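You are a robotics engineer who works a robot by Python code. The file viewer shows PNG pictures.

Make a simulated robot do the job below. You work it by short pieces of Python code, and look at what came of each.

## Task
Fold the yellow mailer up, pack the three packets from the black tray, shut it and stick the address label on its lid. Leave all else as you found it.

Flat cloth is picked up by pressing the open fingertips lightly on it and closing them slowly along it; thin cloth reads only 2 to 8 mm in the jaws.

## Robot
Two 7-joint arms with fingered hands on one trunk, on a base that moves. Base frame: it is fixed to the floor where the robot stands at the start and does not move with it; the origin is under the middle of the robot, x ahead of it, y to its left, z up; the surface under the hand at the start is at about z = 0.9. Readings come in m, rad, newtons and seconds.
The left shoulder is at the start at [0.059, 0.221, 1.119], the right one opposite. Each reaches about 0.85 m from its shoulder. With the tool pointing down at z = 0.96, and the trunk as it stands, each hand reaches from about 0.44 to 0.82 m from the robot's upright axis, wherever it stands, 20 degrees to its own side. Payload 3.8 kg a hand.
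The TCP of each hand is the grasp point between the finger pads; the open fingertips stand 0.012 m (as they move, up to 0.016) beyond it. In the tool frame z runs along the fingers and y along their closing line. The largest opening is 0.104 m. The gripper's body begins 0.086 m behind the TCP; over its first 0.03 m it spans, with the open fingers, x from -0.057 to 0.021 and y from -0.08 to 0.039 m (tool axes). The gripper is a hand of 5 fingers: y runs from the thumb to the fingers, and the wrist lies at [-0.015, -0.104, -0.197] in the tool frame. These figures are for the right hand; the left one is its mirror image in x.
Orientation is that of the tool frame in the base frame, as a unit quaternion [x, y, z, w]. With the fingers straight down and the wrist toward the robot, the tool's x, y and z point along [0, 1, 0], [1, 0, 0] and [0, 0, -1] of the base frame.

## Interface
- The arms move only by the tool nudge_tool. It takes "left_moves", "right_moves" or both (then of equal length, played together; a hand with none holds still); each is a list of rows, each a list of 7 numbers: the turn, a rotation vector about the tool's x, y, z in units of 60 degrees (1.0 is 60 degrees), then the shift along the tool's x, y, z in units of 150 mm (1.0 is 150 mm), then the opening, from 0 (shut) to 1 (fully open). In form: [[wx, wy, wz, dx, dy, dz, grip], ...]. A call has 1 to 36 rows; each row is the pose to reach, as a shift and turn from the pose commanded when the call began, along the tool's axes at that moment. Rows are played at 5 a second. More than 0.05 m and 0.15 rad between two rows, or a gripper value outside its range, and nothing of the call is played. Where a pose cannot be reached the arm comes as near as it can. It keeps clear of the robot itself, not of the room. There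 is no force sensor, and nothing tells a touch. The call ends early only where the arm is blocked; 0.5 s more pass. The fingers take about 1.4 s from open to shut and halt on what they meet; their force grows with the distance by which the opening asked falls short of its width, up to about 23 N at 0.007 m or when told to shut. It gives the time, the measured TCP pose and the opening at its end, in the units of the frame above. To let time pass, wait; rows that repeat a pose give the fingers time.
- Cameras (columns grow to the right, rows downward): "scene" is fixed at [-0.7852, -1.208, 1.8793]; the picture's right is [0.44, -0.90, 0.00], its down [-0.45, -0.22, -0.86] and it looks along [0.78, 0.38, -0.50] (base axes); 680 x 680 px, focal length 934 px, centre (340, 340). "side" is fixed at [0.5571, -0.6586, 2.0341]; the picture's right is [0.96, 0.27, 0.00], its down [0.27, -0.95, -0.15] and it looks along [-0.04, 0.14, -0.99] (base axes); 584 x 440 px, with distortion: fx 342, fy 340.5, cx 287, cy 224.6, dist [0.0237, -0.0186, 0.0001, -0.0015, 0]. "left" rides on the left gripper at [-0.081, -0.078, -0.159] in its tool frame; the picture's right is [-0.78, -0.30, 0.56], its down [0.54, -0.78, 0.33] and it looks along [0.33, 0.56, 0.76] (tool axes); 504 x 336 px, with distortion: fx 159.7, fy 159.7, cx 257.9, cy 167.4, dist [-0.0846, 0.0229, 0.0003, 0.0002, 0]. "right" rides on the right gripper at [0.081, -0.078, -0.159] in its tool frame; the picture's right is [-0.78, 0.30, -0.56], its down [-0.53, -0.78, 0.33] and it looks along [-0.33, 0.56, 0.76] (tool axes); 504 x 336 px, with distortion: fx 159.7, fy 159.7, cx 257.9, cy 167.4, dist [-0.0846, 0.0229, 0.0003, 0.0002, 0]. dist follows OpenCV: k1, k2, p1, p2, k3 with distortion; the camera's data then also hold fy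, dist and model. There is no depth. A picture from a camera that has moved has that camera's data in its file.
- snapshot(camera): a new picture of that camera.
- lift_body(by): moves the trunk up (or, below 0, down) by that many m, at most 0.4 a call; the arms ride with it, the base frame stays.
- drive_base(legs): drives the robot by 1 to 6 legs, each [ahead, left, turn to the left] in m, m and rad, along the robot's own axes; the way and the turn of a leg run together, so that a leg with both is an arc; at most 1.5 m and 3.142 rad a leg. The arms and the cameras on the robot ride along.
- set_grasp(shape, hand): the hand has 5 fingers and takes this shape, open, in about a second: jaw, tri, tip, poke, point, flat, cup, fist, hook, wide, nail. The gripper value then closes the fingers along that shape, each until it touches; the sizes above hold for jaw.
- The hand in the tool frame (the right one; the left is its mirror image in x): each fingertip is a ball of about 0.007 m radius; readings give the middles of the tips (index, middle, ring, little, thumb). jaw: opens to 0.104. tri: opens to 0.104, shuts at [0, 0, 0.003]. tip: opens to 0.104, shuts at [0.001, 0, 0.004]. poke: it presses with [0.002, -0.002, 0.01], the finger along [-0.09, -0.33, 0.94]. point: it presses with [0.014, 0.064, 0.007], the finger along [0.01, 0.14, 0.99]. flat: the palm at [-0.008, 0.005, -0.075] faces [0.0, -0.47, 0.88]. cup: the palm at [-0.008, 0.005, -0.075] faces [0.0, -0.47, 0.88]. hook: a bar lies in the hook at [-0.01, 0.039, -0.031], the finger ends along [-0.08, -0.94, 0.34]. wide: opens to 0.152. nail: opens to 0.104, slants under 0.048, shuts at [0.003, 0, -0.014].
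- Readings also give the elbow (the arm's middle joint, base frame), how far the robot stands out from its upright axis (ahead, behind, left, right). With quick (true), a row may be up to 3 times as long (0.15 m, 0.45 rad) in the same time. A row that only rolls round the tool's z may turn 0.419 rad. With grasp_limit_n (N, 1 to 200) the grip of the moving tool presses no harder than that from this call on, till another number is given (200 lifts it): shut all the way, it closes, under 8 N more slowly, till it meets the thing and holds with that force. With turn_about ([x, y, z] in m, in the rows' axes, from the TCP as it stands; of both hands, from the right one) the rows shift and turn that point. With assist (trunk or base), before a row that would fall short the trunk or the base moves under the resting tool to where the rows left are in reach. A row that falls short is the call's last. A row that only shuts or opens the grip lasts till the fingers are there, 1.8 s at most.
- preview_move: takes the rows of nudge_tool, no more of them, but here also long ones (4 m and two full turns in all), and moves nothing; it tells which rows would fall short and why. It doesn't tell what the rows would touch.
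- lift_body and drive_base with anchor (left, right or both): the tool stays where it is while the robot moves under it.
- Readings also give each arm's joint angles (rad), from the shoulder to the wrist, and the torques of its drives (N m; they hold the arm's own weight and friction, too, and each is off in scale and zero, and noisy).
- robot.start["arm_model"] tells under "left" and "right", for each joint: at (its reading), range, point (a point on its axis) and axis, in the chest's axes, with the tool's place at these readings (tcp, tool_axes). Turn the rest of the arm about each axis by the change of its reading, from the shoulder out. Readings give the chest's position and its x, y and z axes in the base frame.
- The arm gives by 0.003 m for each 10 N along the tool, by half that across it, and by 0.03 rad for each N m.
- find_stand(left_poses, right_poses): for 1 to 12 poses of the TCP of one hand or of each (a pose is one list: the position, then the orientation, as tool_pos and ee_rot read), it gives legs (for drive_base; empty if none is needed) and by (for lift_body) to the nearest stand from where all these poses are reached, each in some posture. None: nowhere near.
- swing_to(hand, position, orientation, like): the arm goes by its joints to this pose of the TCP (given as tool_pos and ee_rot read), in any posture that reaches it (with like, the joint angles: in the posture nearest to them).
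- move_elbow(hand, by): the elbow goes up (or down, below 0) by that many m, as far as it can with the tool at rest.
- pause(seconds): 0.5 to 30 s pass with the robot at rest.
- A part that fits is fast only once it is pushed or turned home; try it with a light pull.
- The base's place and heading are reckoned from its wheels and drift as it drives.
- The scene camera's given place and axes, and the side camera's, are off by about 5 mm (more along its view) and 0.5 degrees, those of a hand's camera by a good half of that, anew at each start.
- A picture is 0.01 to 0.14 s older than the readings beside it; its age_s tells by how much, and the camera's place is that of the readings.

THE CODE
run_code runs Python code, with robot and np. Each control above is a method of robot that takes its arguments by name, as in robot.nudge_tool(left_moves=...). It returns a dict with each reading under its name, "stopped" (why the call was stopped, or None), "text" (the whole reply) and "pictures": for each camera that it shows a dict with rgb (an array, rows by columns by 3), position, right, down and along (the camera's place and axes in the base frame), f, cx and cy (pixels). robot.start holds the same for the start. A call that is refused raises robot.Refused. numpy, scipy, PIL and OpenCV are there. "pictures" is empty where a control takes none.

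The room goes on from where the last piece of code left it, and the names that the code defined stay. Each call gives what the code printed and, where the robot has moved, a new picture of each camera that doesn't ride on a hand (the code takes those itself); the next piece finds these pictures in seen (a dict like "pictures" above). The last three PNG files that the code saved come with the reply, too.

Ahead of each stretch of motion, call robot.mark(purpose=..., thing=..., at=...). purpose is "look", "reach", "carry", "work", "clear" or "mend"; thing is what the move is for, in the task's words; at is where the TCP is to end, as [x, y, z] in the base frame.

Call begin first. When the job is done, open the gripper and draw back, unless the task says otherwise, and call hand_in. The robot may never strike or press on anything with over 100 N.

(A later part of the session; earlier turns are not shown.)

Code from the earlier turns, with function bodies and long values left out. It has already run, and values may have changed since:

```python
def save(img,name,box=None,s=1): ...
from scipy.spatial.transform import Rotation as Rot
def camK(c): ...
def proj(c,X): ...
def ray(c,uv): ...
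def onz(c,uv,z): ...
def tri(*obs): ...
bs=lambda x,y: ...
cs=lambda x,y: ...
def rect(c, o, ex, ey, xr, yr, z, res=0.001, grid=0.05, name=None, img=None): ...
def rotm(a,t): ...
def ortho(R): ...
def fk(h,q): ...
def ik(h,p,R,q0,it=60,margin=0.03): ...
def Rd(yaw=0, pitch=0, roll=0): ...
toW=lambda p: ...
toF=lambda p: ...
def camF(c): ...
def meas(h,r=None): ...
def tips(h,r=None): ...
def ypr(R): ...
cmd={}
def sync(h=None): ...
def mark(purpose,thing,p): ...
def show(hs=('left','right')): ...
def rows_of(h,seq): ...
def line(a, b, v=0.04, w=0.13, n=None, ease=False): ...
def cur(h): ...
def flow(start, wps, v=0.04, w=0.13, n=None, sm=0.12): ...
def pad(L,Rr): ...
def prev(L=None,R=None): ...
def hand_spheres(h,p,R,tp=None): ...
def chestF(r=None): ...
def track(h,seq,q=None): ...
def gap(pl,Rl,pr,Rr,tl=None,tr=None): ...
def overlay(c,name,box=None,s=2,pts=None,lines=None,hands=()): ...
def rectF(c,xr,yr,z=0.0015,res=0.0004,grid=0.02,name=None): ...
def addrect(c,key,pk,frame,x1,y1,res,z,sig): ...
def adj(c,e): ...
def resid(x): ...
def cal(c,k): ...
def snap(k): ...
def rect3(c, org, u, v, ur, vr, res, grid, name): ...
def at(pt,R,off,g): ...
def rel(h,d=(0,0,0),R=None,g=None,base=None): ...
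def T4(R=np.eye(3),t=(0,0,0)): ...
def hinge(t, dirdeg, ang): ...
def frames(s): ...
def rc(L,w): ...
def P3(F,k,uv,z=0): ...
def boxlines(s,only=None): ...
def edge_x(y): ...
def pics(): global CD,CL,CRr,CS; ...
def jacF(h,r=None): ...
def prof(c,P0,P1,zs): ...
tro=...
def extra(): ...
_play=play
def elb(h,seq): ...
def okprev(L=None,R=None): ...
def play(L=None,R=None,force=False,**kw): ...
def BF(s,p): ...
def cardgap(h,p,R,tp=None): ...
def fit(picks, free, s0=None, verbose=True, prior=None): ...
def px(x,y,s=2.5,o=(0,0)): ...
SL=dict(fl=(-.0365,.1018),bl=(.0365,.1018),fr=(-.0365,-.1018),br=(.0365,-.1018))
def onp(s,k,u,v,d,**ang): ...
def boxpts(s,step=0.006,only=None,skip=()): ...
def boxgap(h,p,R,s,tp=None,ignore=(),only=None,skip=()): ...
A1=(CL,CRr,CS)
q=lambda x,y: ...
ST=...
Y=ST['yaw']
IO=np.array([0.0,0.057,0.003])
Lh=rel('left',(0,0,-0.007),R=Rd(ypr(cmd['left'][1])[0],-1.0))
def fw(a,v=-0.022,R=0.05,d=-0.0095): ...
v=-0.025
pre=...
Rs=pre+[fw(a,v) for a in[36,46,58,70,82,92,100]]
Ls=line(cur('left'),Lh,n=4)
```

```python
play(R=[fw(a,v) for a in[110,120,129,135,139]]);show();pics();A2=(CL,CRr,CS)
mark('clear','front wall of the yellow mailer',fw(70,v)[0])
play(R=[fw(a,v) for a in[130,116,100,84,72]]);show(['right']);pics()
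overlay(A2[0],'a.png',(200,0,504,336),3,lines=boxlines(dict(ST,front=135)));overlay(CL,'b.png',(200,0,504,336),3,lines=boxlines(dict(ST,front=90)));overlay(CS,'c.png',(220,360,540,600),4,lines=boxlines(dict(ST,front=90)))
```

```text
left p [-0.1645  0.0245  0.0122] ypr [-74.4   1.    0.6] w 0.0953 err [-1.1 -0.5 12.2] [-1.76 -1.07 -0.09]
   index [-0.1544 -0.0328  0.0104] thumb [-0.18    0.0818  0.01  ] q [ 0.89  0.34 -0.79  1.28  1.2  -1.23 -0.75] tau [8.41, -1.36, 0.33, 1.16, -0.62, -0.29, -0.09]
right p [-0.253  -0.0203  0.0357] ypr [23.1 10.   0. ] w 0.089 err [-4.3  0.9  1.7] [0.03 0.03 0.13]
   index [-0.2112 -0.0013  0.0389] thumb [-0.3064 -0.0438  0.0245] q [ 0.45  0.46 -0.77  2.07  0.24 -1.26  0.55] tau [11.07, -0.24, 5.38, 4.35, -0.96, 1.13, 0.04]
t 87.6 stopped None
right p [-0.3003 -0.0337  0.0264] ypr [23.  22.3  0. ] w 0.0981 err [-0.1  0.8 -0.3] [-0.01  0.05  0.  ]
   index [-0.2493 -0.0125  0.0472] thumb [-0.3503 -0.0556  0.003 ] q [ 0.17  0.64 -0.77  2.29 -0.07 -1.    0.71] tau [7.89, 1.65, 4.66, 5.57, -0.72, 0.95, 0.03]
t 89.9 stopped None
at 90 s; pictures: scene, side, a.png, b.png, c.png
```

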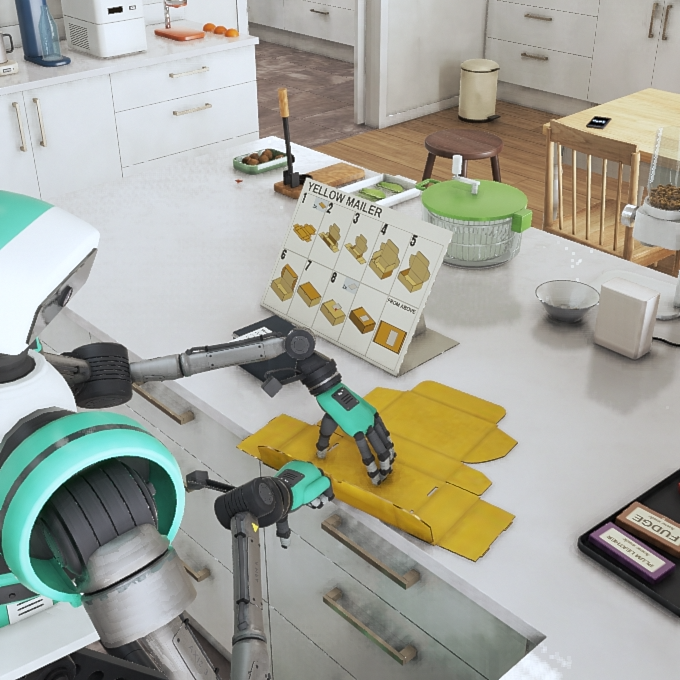

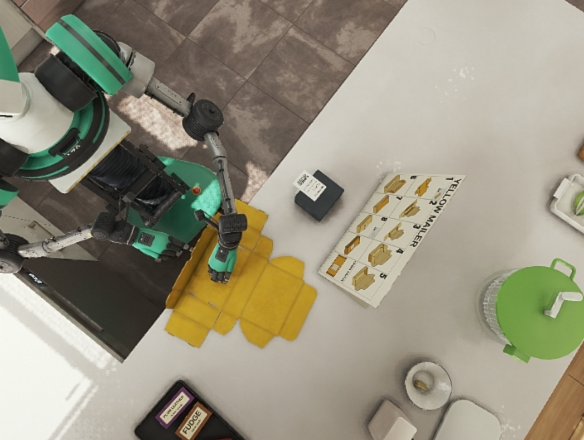

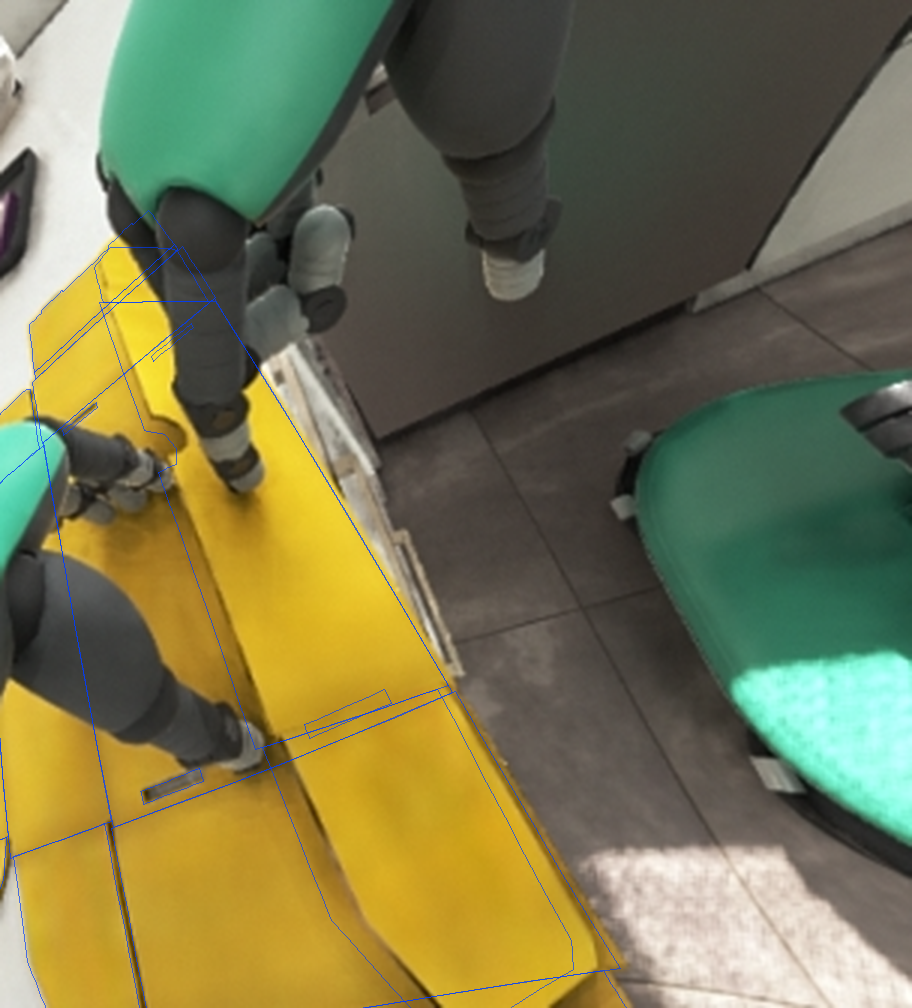

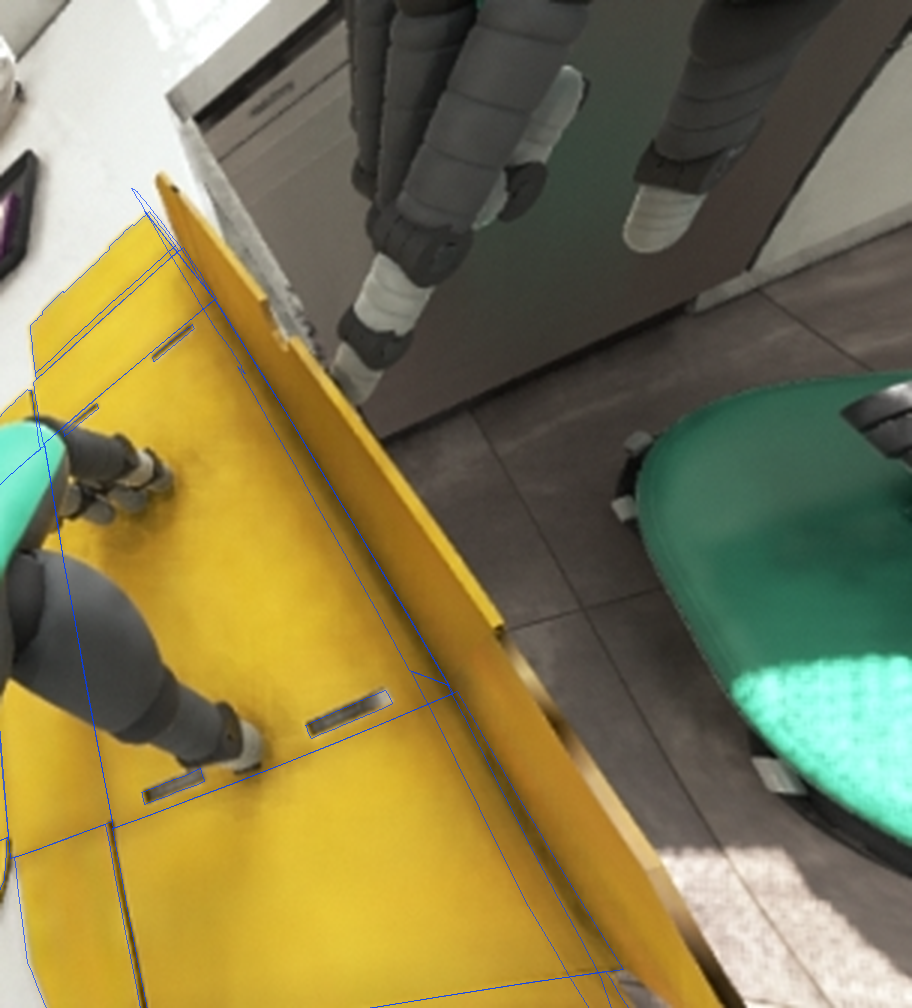

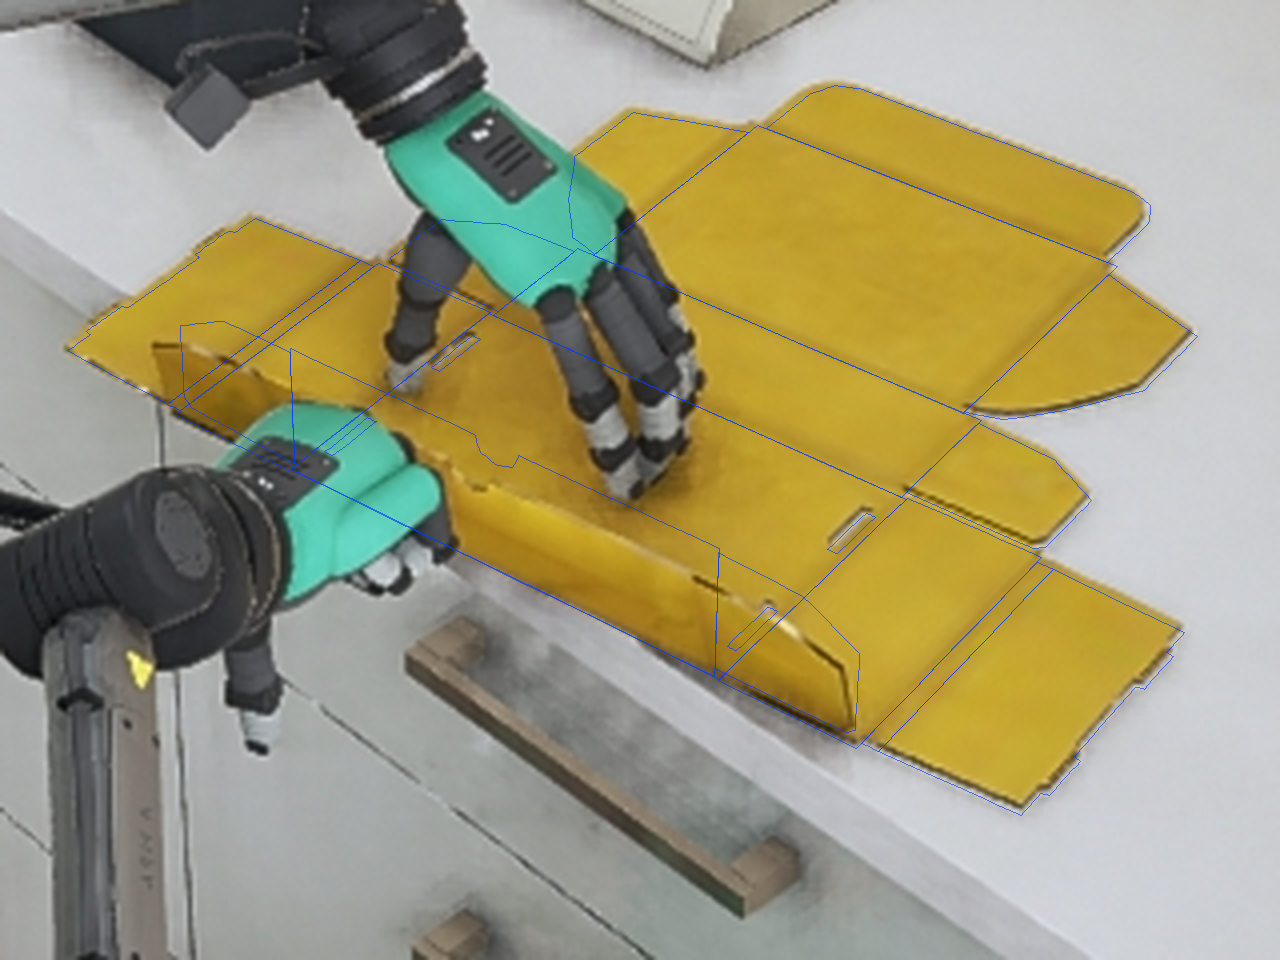

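```python
q=lambda x,y:px(x,y,3,(200,0))
s1=fit([(A2[0],'front',(.0635,-.1057),q(275,738)),(A2[0],'front',(.0635,.011),q(150,415))],['front'],dict(ST,front=128))
s1=fit([(CL,'front',(.0635,-.1057),q(497,632)),(CL,'front',(.0635,.011),q(263,303))],['front'],dict(ST,front=73))
play(R=[fw(a,v) for a in[62,54]]);show(['right']);pics()
overlay(CL,'b.png',(200,0,504,336),3,lines=boxlines(s1))
```

```text
{'front': 125.3123} res [1.  1.9]
{'front': 74.3525} res [0.2 2.5]
right p [-0.3122 -0.0363  0.0153] ypr [23.  24.7  0.1] w 0.0981 err [-0.7  1.2  0.6] [0.02 0.15 0.  ]
   index [-0.262  -0.0154  0.0383] thumb [-0.3613 -0.0578 -0.0103] q [ 0.08  0.66 -0.77  2.3  -0.18 -0.92  0.76] tau [6.23, 1.66, 3.78, 6.4, -0.59, 0.73, 0.02]
t 92.7 stopped None
at 93 s; pictures: scene, side, b.png
```

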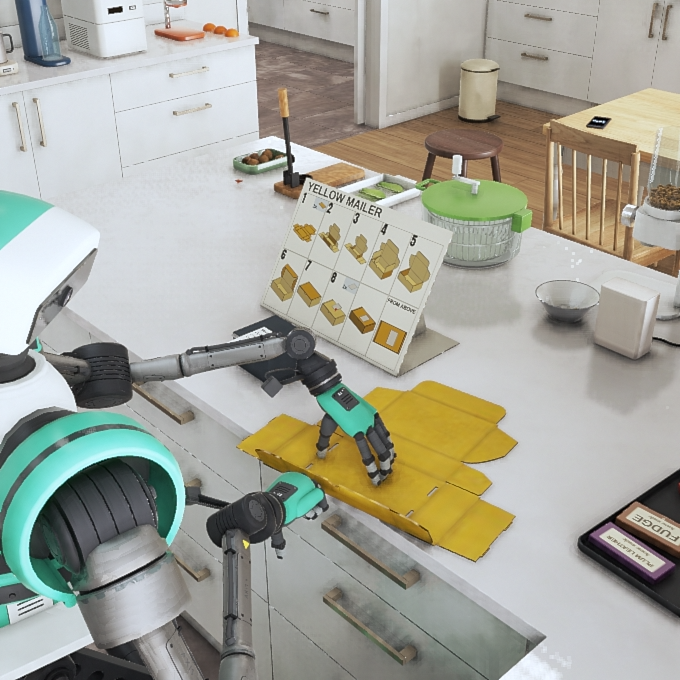

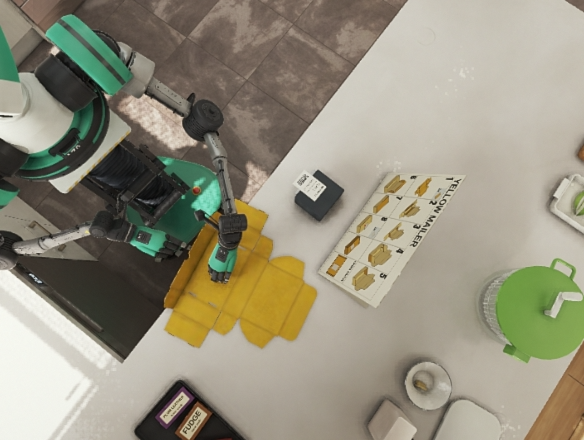

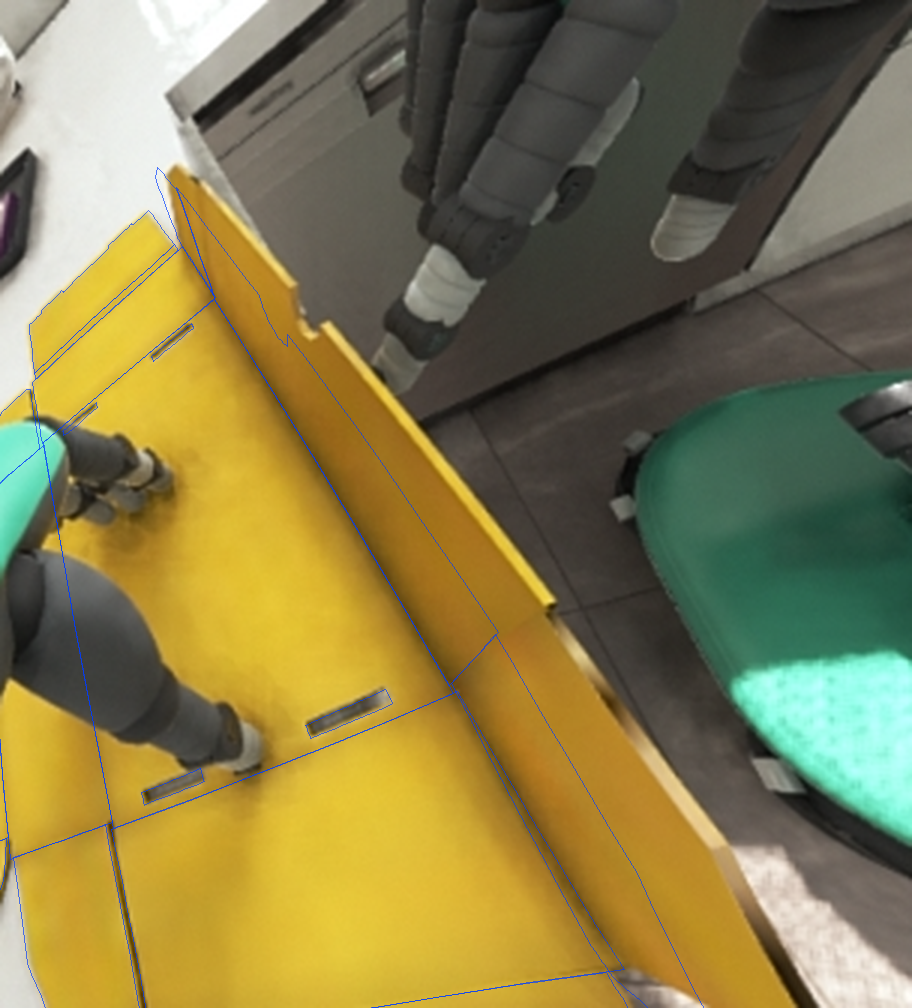

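```python
s1=fit([(CL,'front',(.0635,-.1057),q(550,606)),(CL,'front',(.0635,.011),q(292,288)),(CL,'efl',(.038,.0595),q(712,852))],['front','efl'],dict(ST,front=63))
F=frames(s1);Mi=np.linalg.inv(F['front']);print('index in wall frame',(Mi@np.r_[tips('right')[0],1])[:3])
save(CRr['rgb'],'a.png',(150,80,350,240),6)
```

```text
{'front': 64.652, 'efl': 1.7473} res [1.4 1.8 0.4]
index in wall frame [ 0.0491 -0.0261 -0.0166]
at 93 s; pictures: a.png
```

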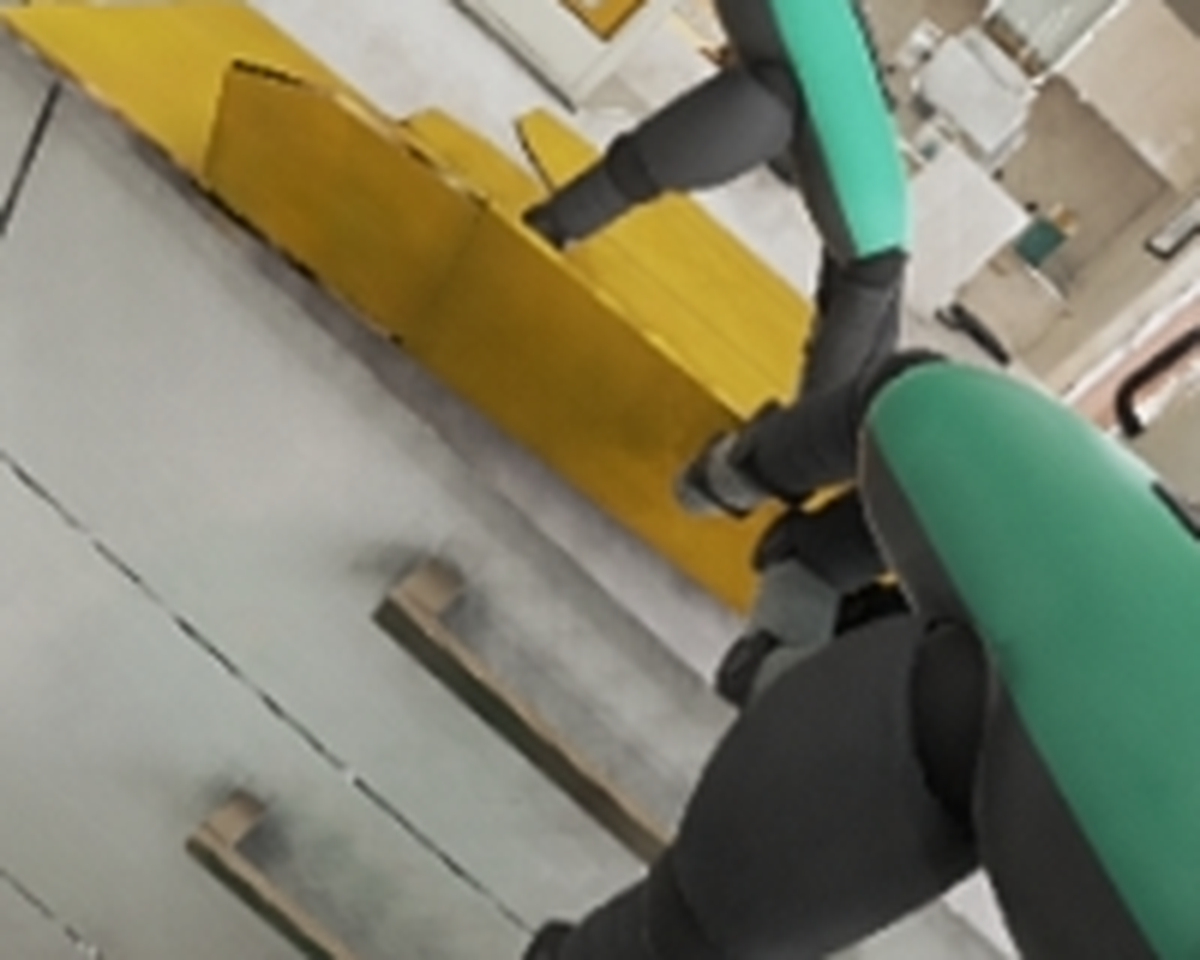

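```python
ST.update(front=64.6,efl=2)
ux=np.array([np.cos(np.radians(Y)),np.sin(np.radians(Y)),0])
b0=cur('left');RL2=Rd(Y-88,0)
Ls=flow(b0,[rel('left',(0,0,0.021),base=b0),(b0[0]+ux*0.025+[0,0,0.021],RL2,1.0)],v=0.02);Ls+=line(Ls[-1],(b0[0]+ux*0.025+[0,0,0.001],RL2,1.0),n=3)
def fw(a,v=-0.025,R=0.052,d=-0.009):return at(onp(ST,'front',R,v,d,front=a),Rd(Y+8,np.interp(a,[55,90,125,150,175],[25,32,32,14,0])),IO,1.0)
seq=[fw(a) for a in[62,74,87,100,113,125,136,146,155,163,169,174,177]]
print(elb('right',seq),[gap(Ls[-1][0]+[0,0,0.012],RL2,b[0],b[1],tr=tro)[0] for b in seq],[boxgap('left',Ls[-1][0]+[0,0,0.012],RL2,dict(ST,front=a),only=['front','efl','efr'])[0] for a in(140,160,176)])
mark('reach','floor panel of the yellow mailer',Ls[-1][0]);play(Ls);show(['left'])
mark('work','front wall of the yellow mailer',seq[-1][0]);play(R=seq);show();pics()
overlay(CL,'a.png',(200,0,504,336),3,lines=boxlines(dict(ST,front=170)));overlay(CRr,'b.png',(0,0,400,300),3,lines=boxlines(dict(ST,front=170)))
```

```text
('ikerr 0.0002', 'elbow', array([-0.633, -0.361,  0.094]), 'q4', np.float64(1.86), np.float64(2.29), 'q6', np.float64(-1.35)) [0.1088, 0.0984, 0.0866, 0.0753, 0.0654, 0.057, 0.0488, 0.0411, 0.0353, 0.0314, 0.0295, 0.0275, 0.0277] [0.0317, 0.0225, 0.0196]
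left p [-0.1408  0.0317  0.0112] ypr [-73.    1.1   0.4] w 0.094 err [-1.4  0.2 10.2] [-0.94 -0.74 -0.02]
   index [-0.1309 -0.0262  0.0086] thumb [-0.1576  0.0887  0.0088] q [ 0.93  0.3  -0.78  1.16  1.21 -1.22 -0.8 ] tau [9.21, 0.65, 0.94, 2.16, -0.31, -0.41, -0.15]
t 94.4 stopped None
left p [-0.1429  0.0301  0.0124] ypr [-72.8   0.8   0.9] w 0.0915 err [-3.6 -1.4 11.4] [-0.55 -1.08  0.21]
   index [-0.1327 -0.0277  0.0094] thumb [-0.1608  0.0825  0.009 ] q [ 0.93  0.3  -0.78  1.15  1.2  -1.22 -0.8 ] tau [9.38, -0.28, 0.92, 3.67, 0.24, -1.1, 0.0]
right p [-0.2333 -0.0135  0.0383] ypr [23.4  5.   0.5] w 0.0887 err [-3.6  2.6 22.6] [ 2.39 -4.43  0.39]
   index [-0.1803  0.0074  0.0416] thumb [-0.2873 -0.0375  0.0322] q [ 0.59  0.41 -0.8   1.93  0.36 -1.32  0.52] tau [0.34, 4.79, -1.18, -8.9, -0.35, -1.58, -0.07]
t 97.5 stopped None
at 98 s; pictures: scene, side, a.png, b.png
```

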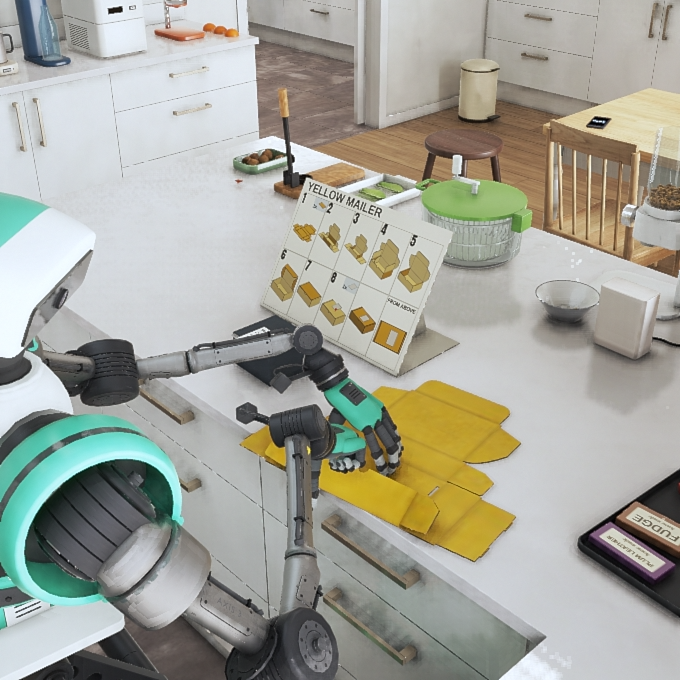

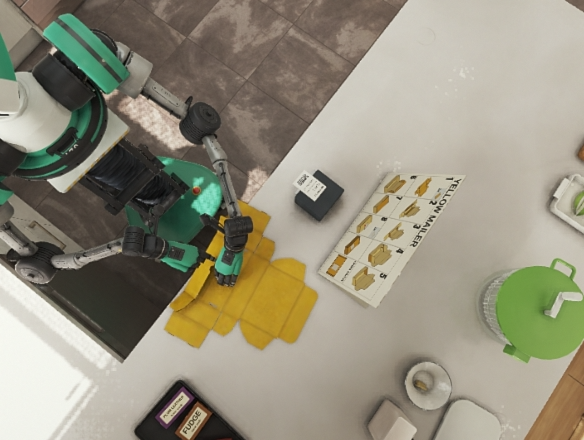

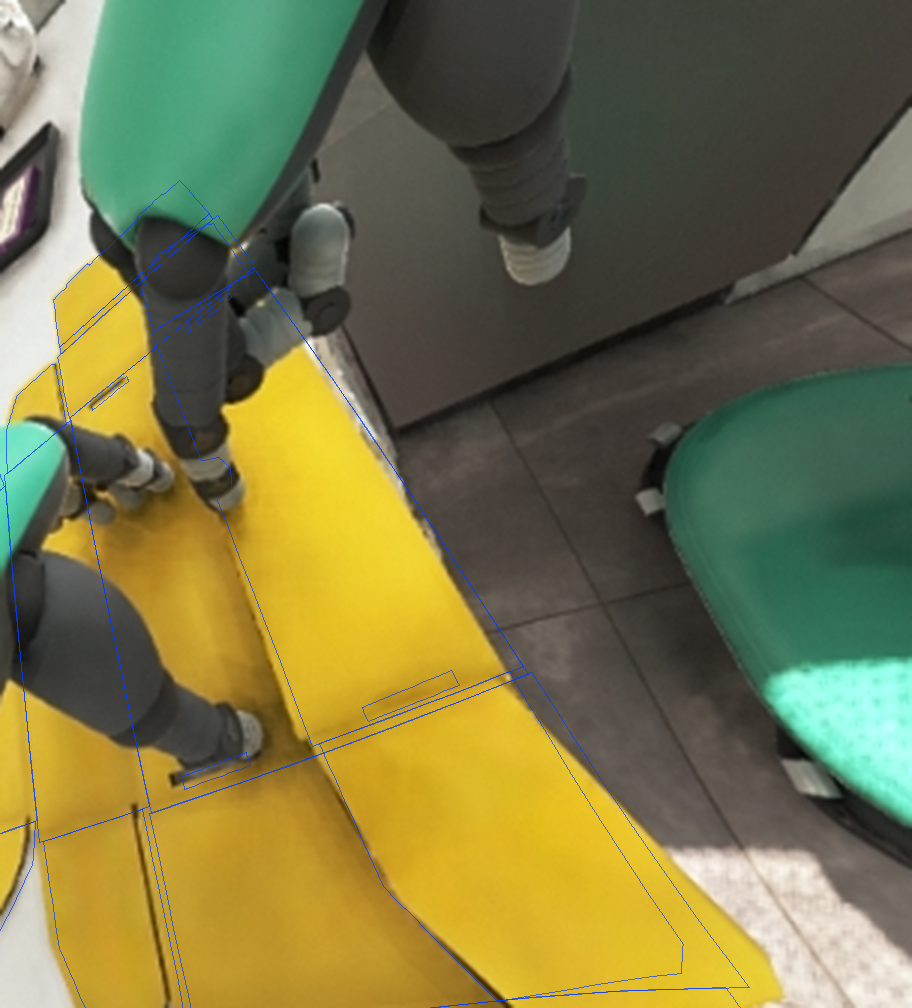

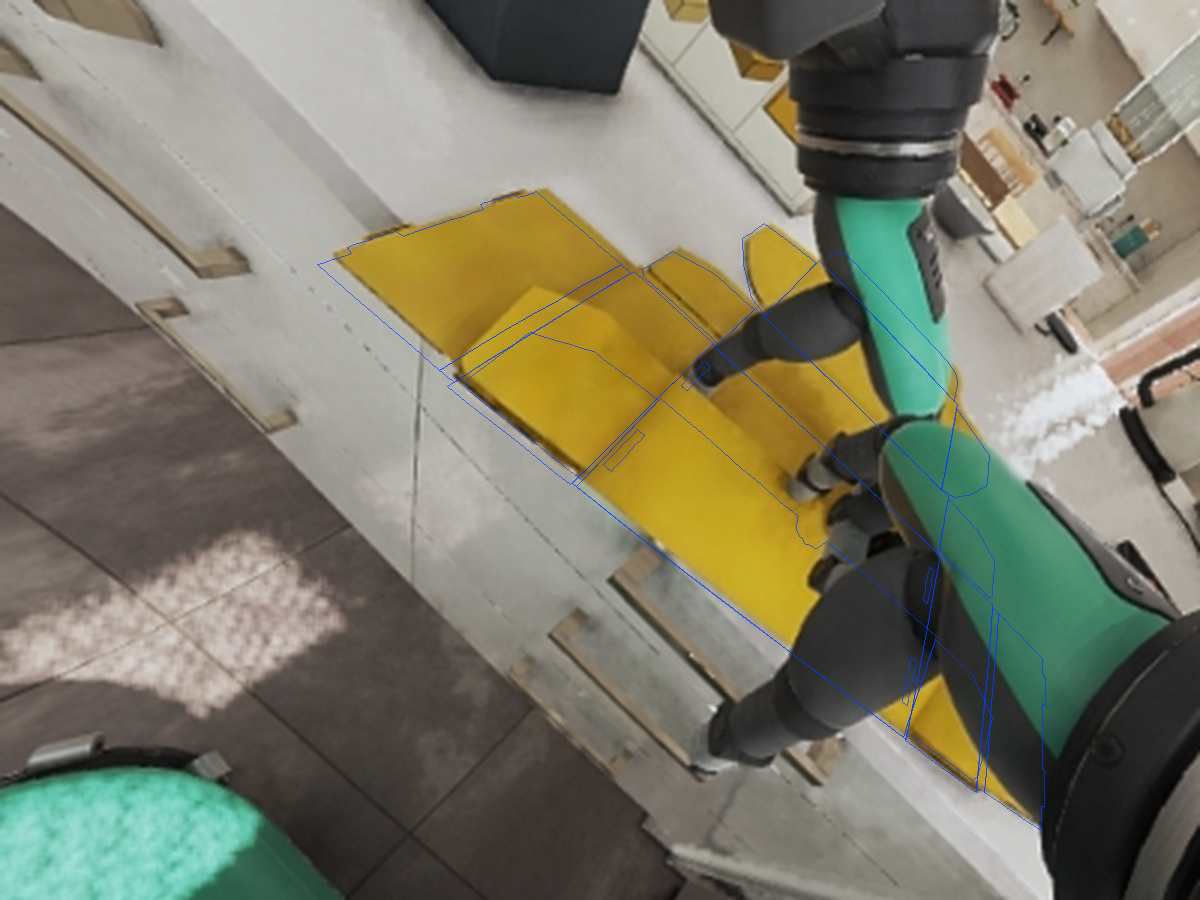

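```python
A3=(CL,CRr,CS)
mark('clear','front wall of the yellow mailer',fw(60)[0])
play(R=[fw(a) for a in[166,152,138,122,104,86,70,58]]);show();pics()
save(A3[2]['rgb'],'a.png',(220,380,540,590),4)
overlay(CL,'b.png',(200,0,504,336),3,lines=boxlines(dict(ST,front=78)));overlay(CS,'c.png',(220,360,540,600),4,lines=boxlines(dict(ST,front=78)))
```

```text
Traceback (most recent call last):
  File "code55", line 4, in <module>
    play(R=[fw(a) for a in[166,152,138,122,104,86,70,58]]);show();pics()
    ~~~~^^^^^^^^^^^^^^^^^^^^^^^^^^^^^^^^^^^^^^^^^^^^^^^^^^
  File "code32", line 20, in play
    r=_play(L,R,**kw);extra();return r
  File "code9", line 71, in play
    last=robot.nudge_tool(**a,**kw)
Refused: row 3 steps farther than a row can; nothing moved
at 98 s; pictures: scene, side
```

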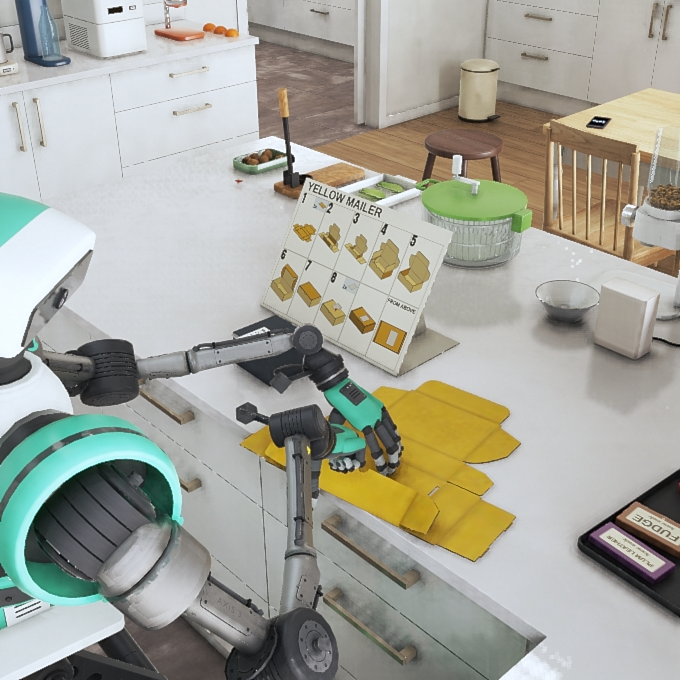

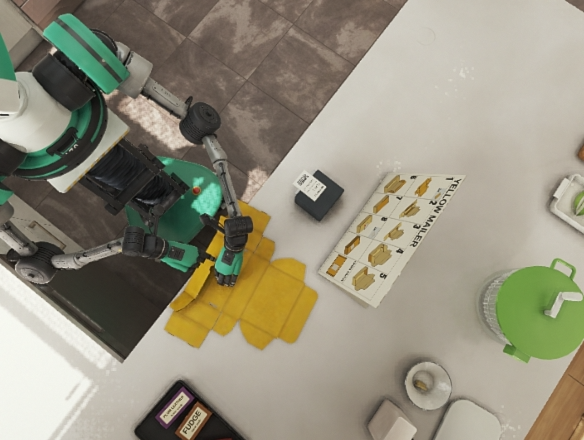

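```python
def split(L,R):
    L,R=pad(L,R);n=len(L or R);o={'left':[],'right':[]};pv={h:cur(h) for h in o}
    for i in range(n):
        k=1
        for h,s in(('left',L),('right',R)):
            if s:k=max(k,int(np.ceil(np.linalg.norm(s[i][0]-pv[h][0])/0.049)),int(np.ceil(Rot.from_matrix(pv[h][1].T@s[i][1]).magnitude()/0.147)))
        for h,s in(('left',L),('right',R)):
            if s:o[h]+=line(pv[h],s[i],n=k);pv[h]=s[i]
    return o['left'] or None,o['right'] or None
def play(L=None,R=None,force=False,**kw):
    L,R=split(L,R)
    if not force and not okprev(L,R):raise RuntimeError('not in reach; nothing moved')
    r=_play(L,R,**kw);extra();return r
play(R=[fw(a) for a in[166,153,142,131,118,102,86,70,58]]);show();pics()
save(A3[2]['rgb'],'a.png',(220,380,540,590),4)
overlay(CL,'b.png',(200,0,504,336),3,lines=boxlines(dict(ST,front=78)));overlay(CS,'c.png',(220,360,540,600),4,lines=boxlines(dict(ST,front=78)))
```

```text
left p [-0.1418  0.029   0.0124] ypr [-73.6   1.2   0.5] w 0.0926 err [-2.4 -2.5 11.4] [-1.04 -0.79 -0.6 ]
   index [-0.1325 -0.029   0.0099] thumb [-0.1578  0.0834  0.009 ] q [ 0.93  0.3  -0.78  1.16  1.22 -1.23 -0.81] tau [10.31, 3.69, 2.06, -0.05, -1.78, -0.23, -0.25]
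right p [-0.3091 -0.0367  0.0201] ypr [23.2 25.6 -0. ] w 0.098 err [0.3 0.2 1.7] [-0.03 -0.01  0.22]
   index [-0.2611 -0.0159  0.0436] thumb [-0.3578 -0.0582 -0.0064] q [ 0.1   0.67 -0.78  2.3  -0.18 -0.91  0.77] tau [6.71, 1.1, 3.58, 5.98, -0.69, 0.83, 0.03]
t 102.5 stopped None
at 103 s; pictures: scene, side, a.png, b.png, c.png
```

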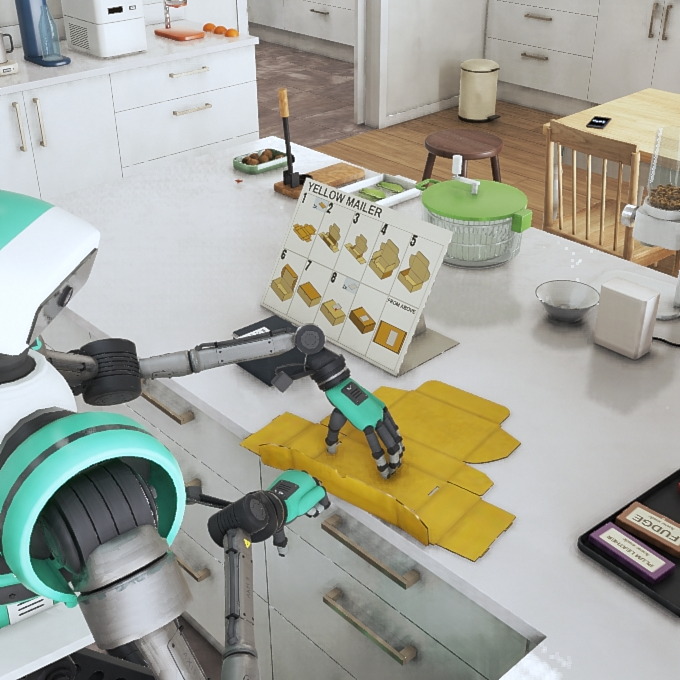

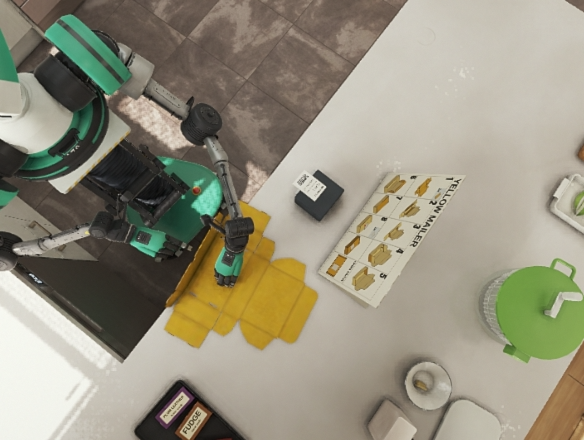

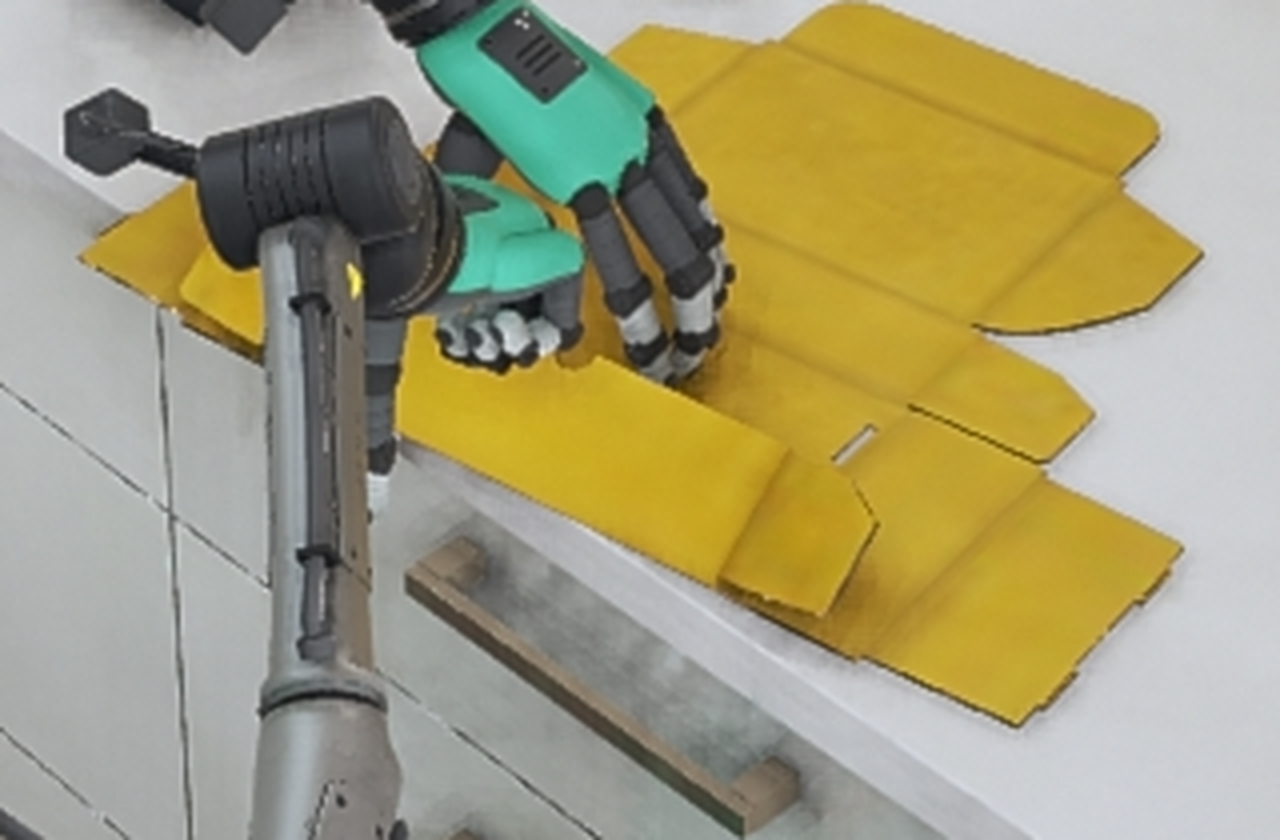

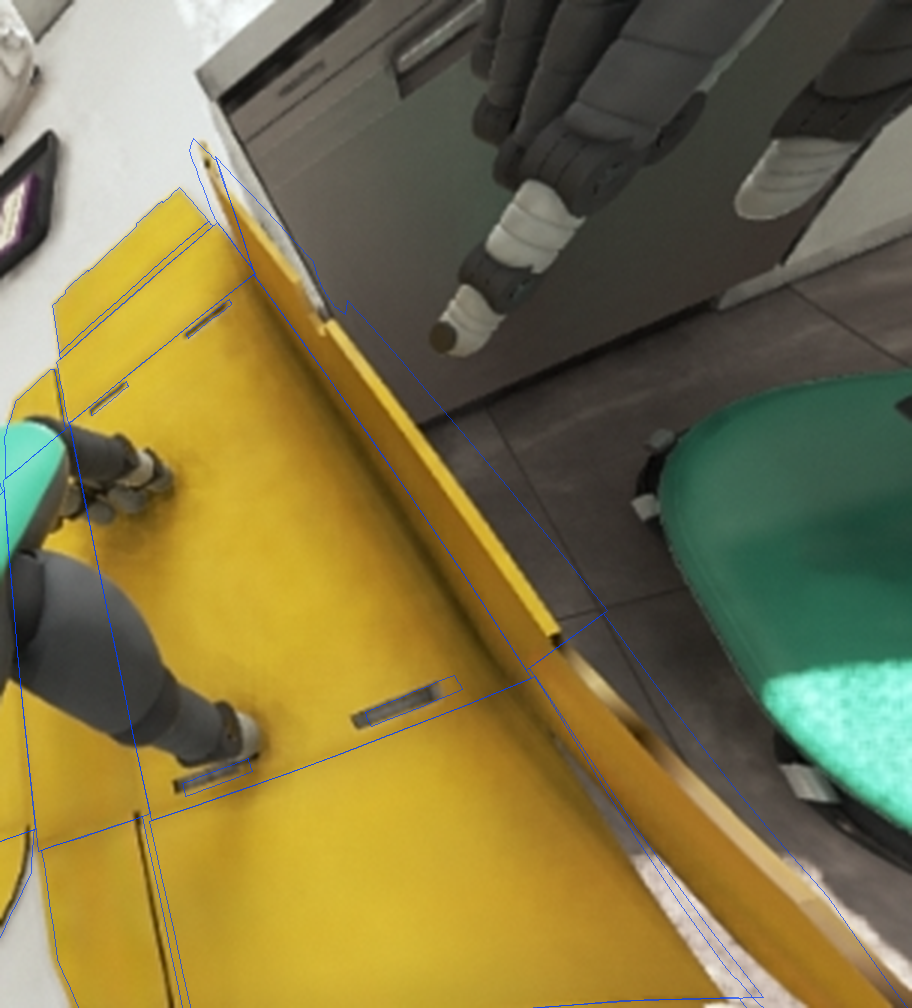

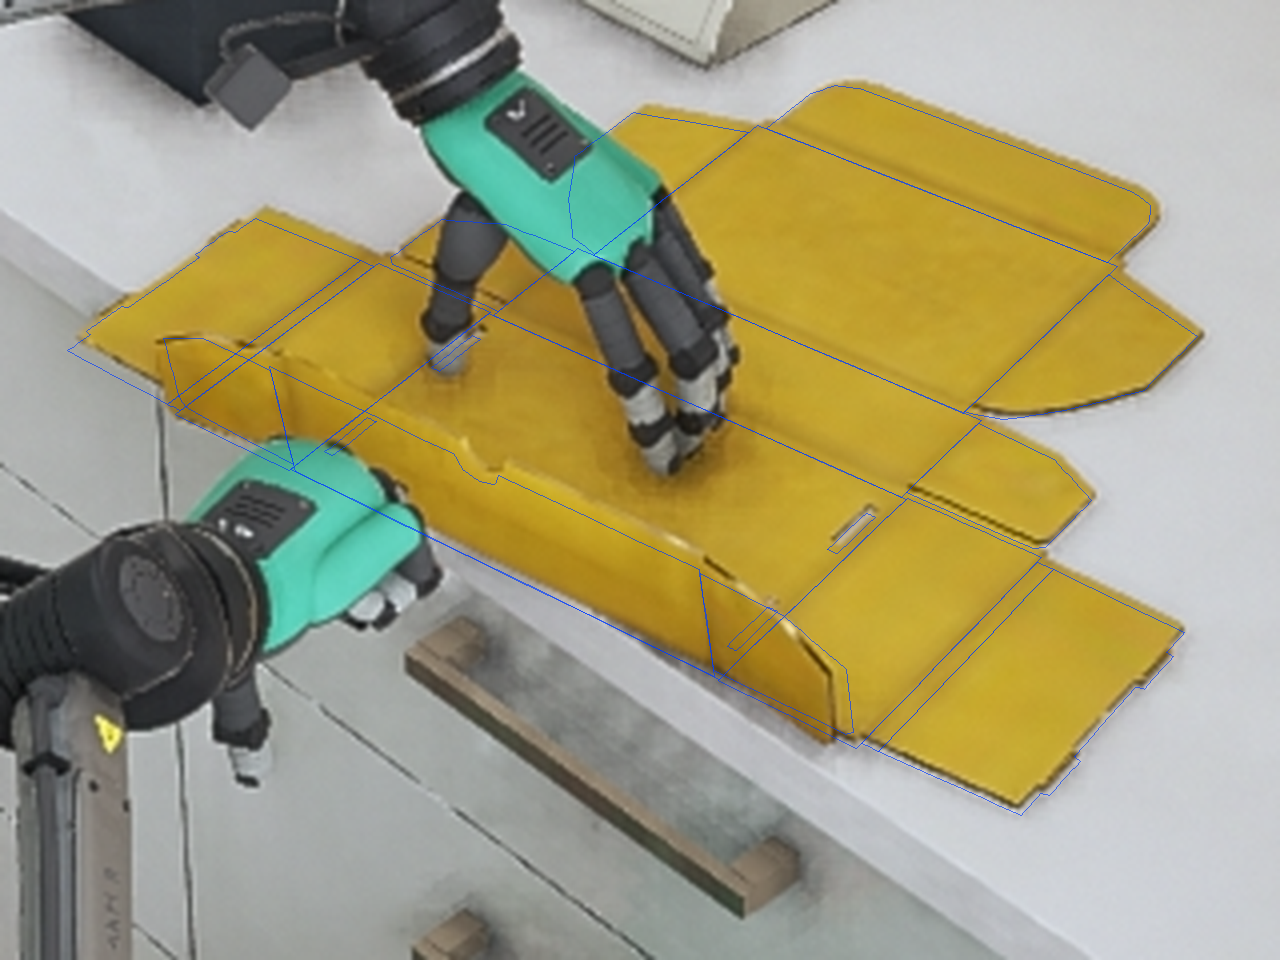

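```python
qs=lambda x,y:px(x,y,4,(220,360))
ST=fit([(CL,'base',SL['bl'],q(208,776)),(CL,'base',SL['fr'],q(207,319)),(CL,'base',SL['br'],q(109,399)),(CL,'base',(.071,.106),q(137,815)),(CL,'base',(-.022,.1018),q(355,723)),
 (CL,'front',(.0635,-.1057),q(550,634)),(CL,'front',(.0635,-.011),q(327,323)),(CL,'efl',(.038,.0595),q(797,906)),(CS,'efr',(.0638,.045),qs(832,672)),(CS,'efr',(.0638,.0075),qs(834,738)),(CS,'front',(.0635,.1057),qs(706,556))],['x','y','yaw','front','efl','efr'],dict(ST,front=83))
print(edge_x(ST['y']),[ (BF(ST,(-0.0685,y,0))[0]-edge_x(BF(ST,(-0.0685,y,0))[1])).round(4) for y in(-0.2,-0.1,0,0.1,0.2)])
```

```text
{'x': -0.1522, 'y': -0.0135, 'yaw': 13.9338, 'front': 83.4356, 'efl': -8.7722, 'efr': 10.8029} res [ 0.8  0.5  0.4  0.4  0.6  2.2  2.2  0.  34.4  8.1  0.6]
-0.21222435598689338 [np.float64(0.0218), np.float64(0.0069), np.float64(-0.0081), np.float64(-0.023), np.float64(-0.0379)]
at 103 s; pictures: none, as the robot has not moved
```

```python
ST['efr']=-14
qa=lambda x,y:px(x,y,4,(220,380))
s=fit([(A3[2],'front',(.0635,.1057,-.0028),qa(790,449)),(A3[2],'front',(.0635,.011,-.0028),qa(598,356)),(A3[0],'front',(.0635,-.1057,-.0028),q(297,741)),(A3[2],'efr',(.0638,.045,-.0028),qa(878,524)),(A3[2],'efr',(.0638,.0075,-.0028),qa(824,612))],['front','efr'],dict(ST,front=150))
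overlay(A3[2],'a.png',(380,470,470,560),11,lines=boxlines(s))
overlay(A3[1],'b.png',(140,80,240,180),10,lines=boxlines(s))
overlay(CL,'c.png',(340,180,504,336),6)
```

```text
{'front': 149.6815, 'efr': -18.2711} res [ 2.1  2.1  1.1 61.2 11. ]
at 103 s; pictures: a.png, b.png, c.png
```

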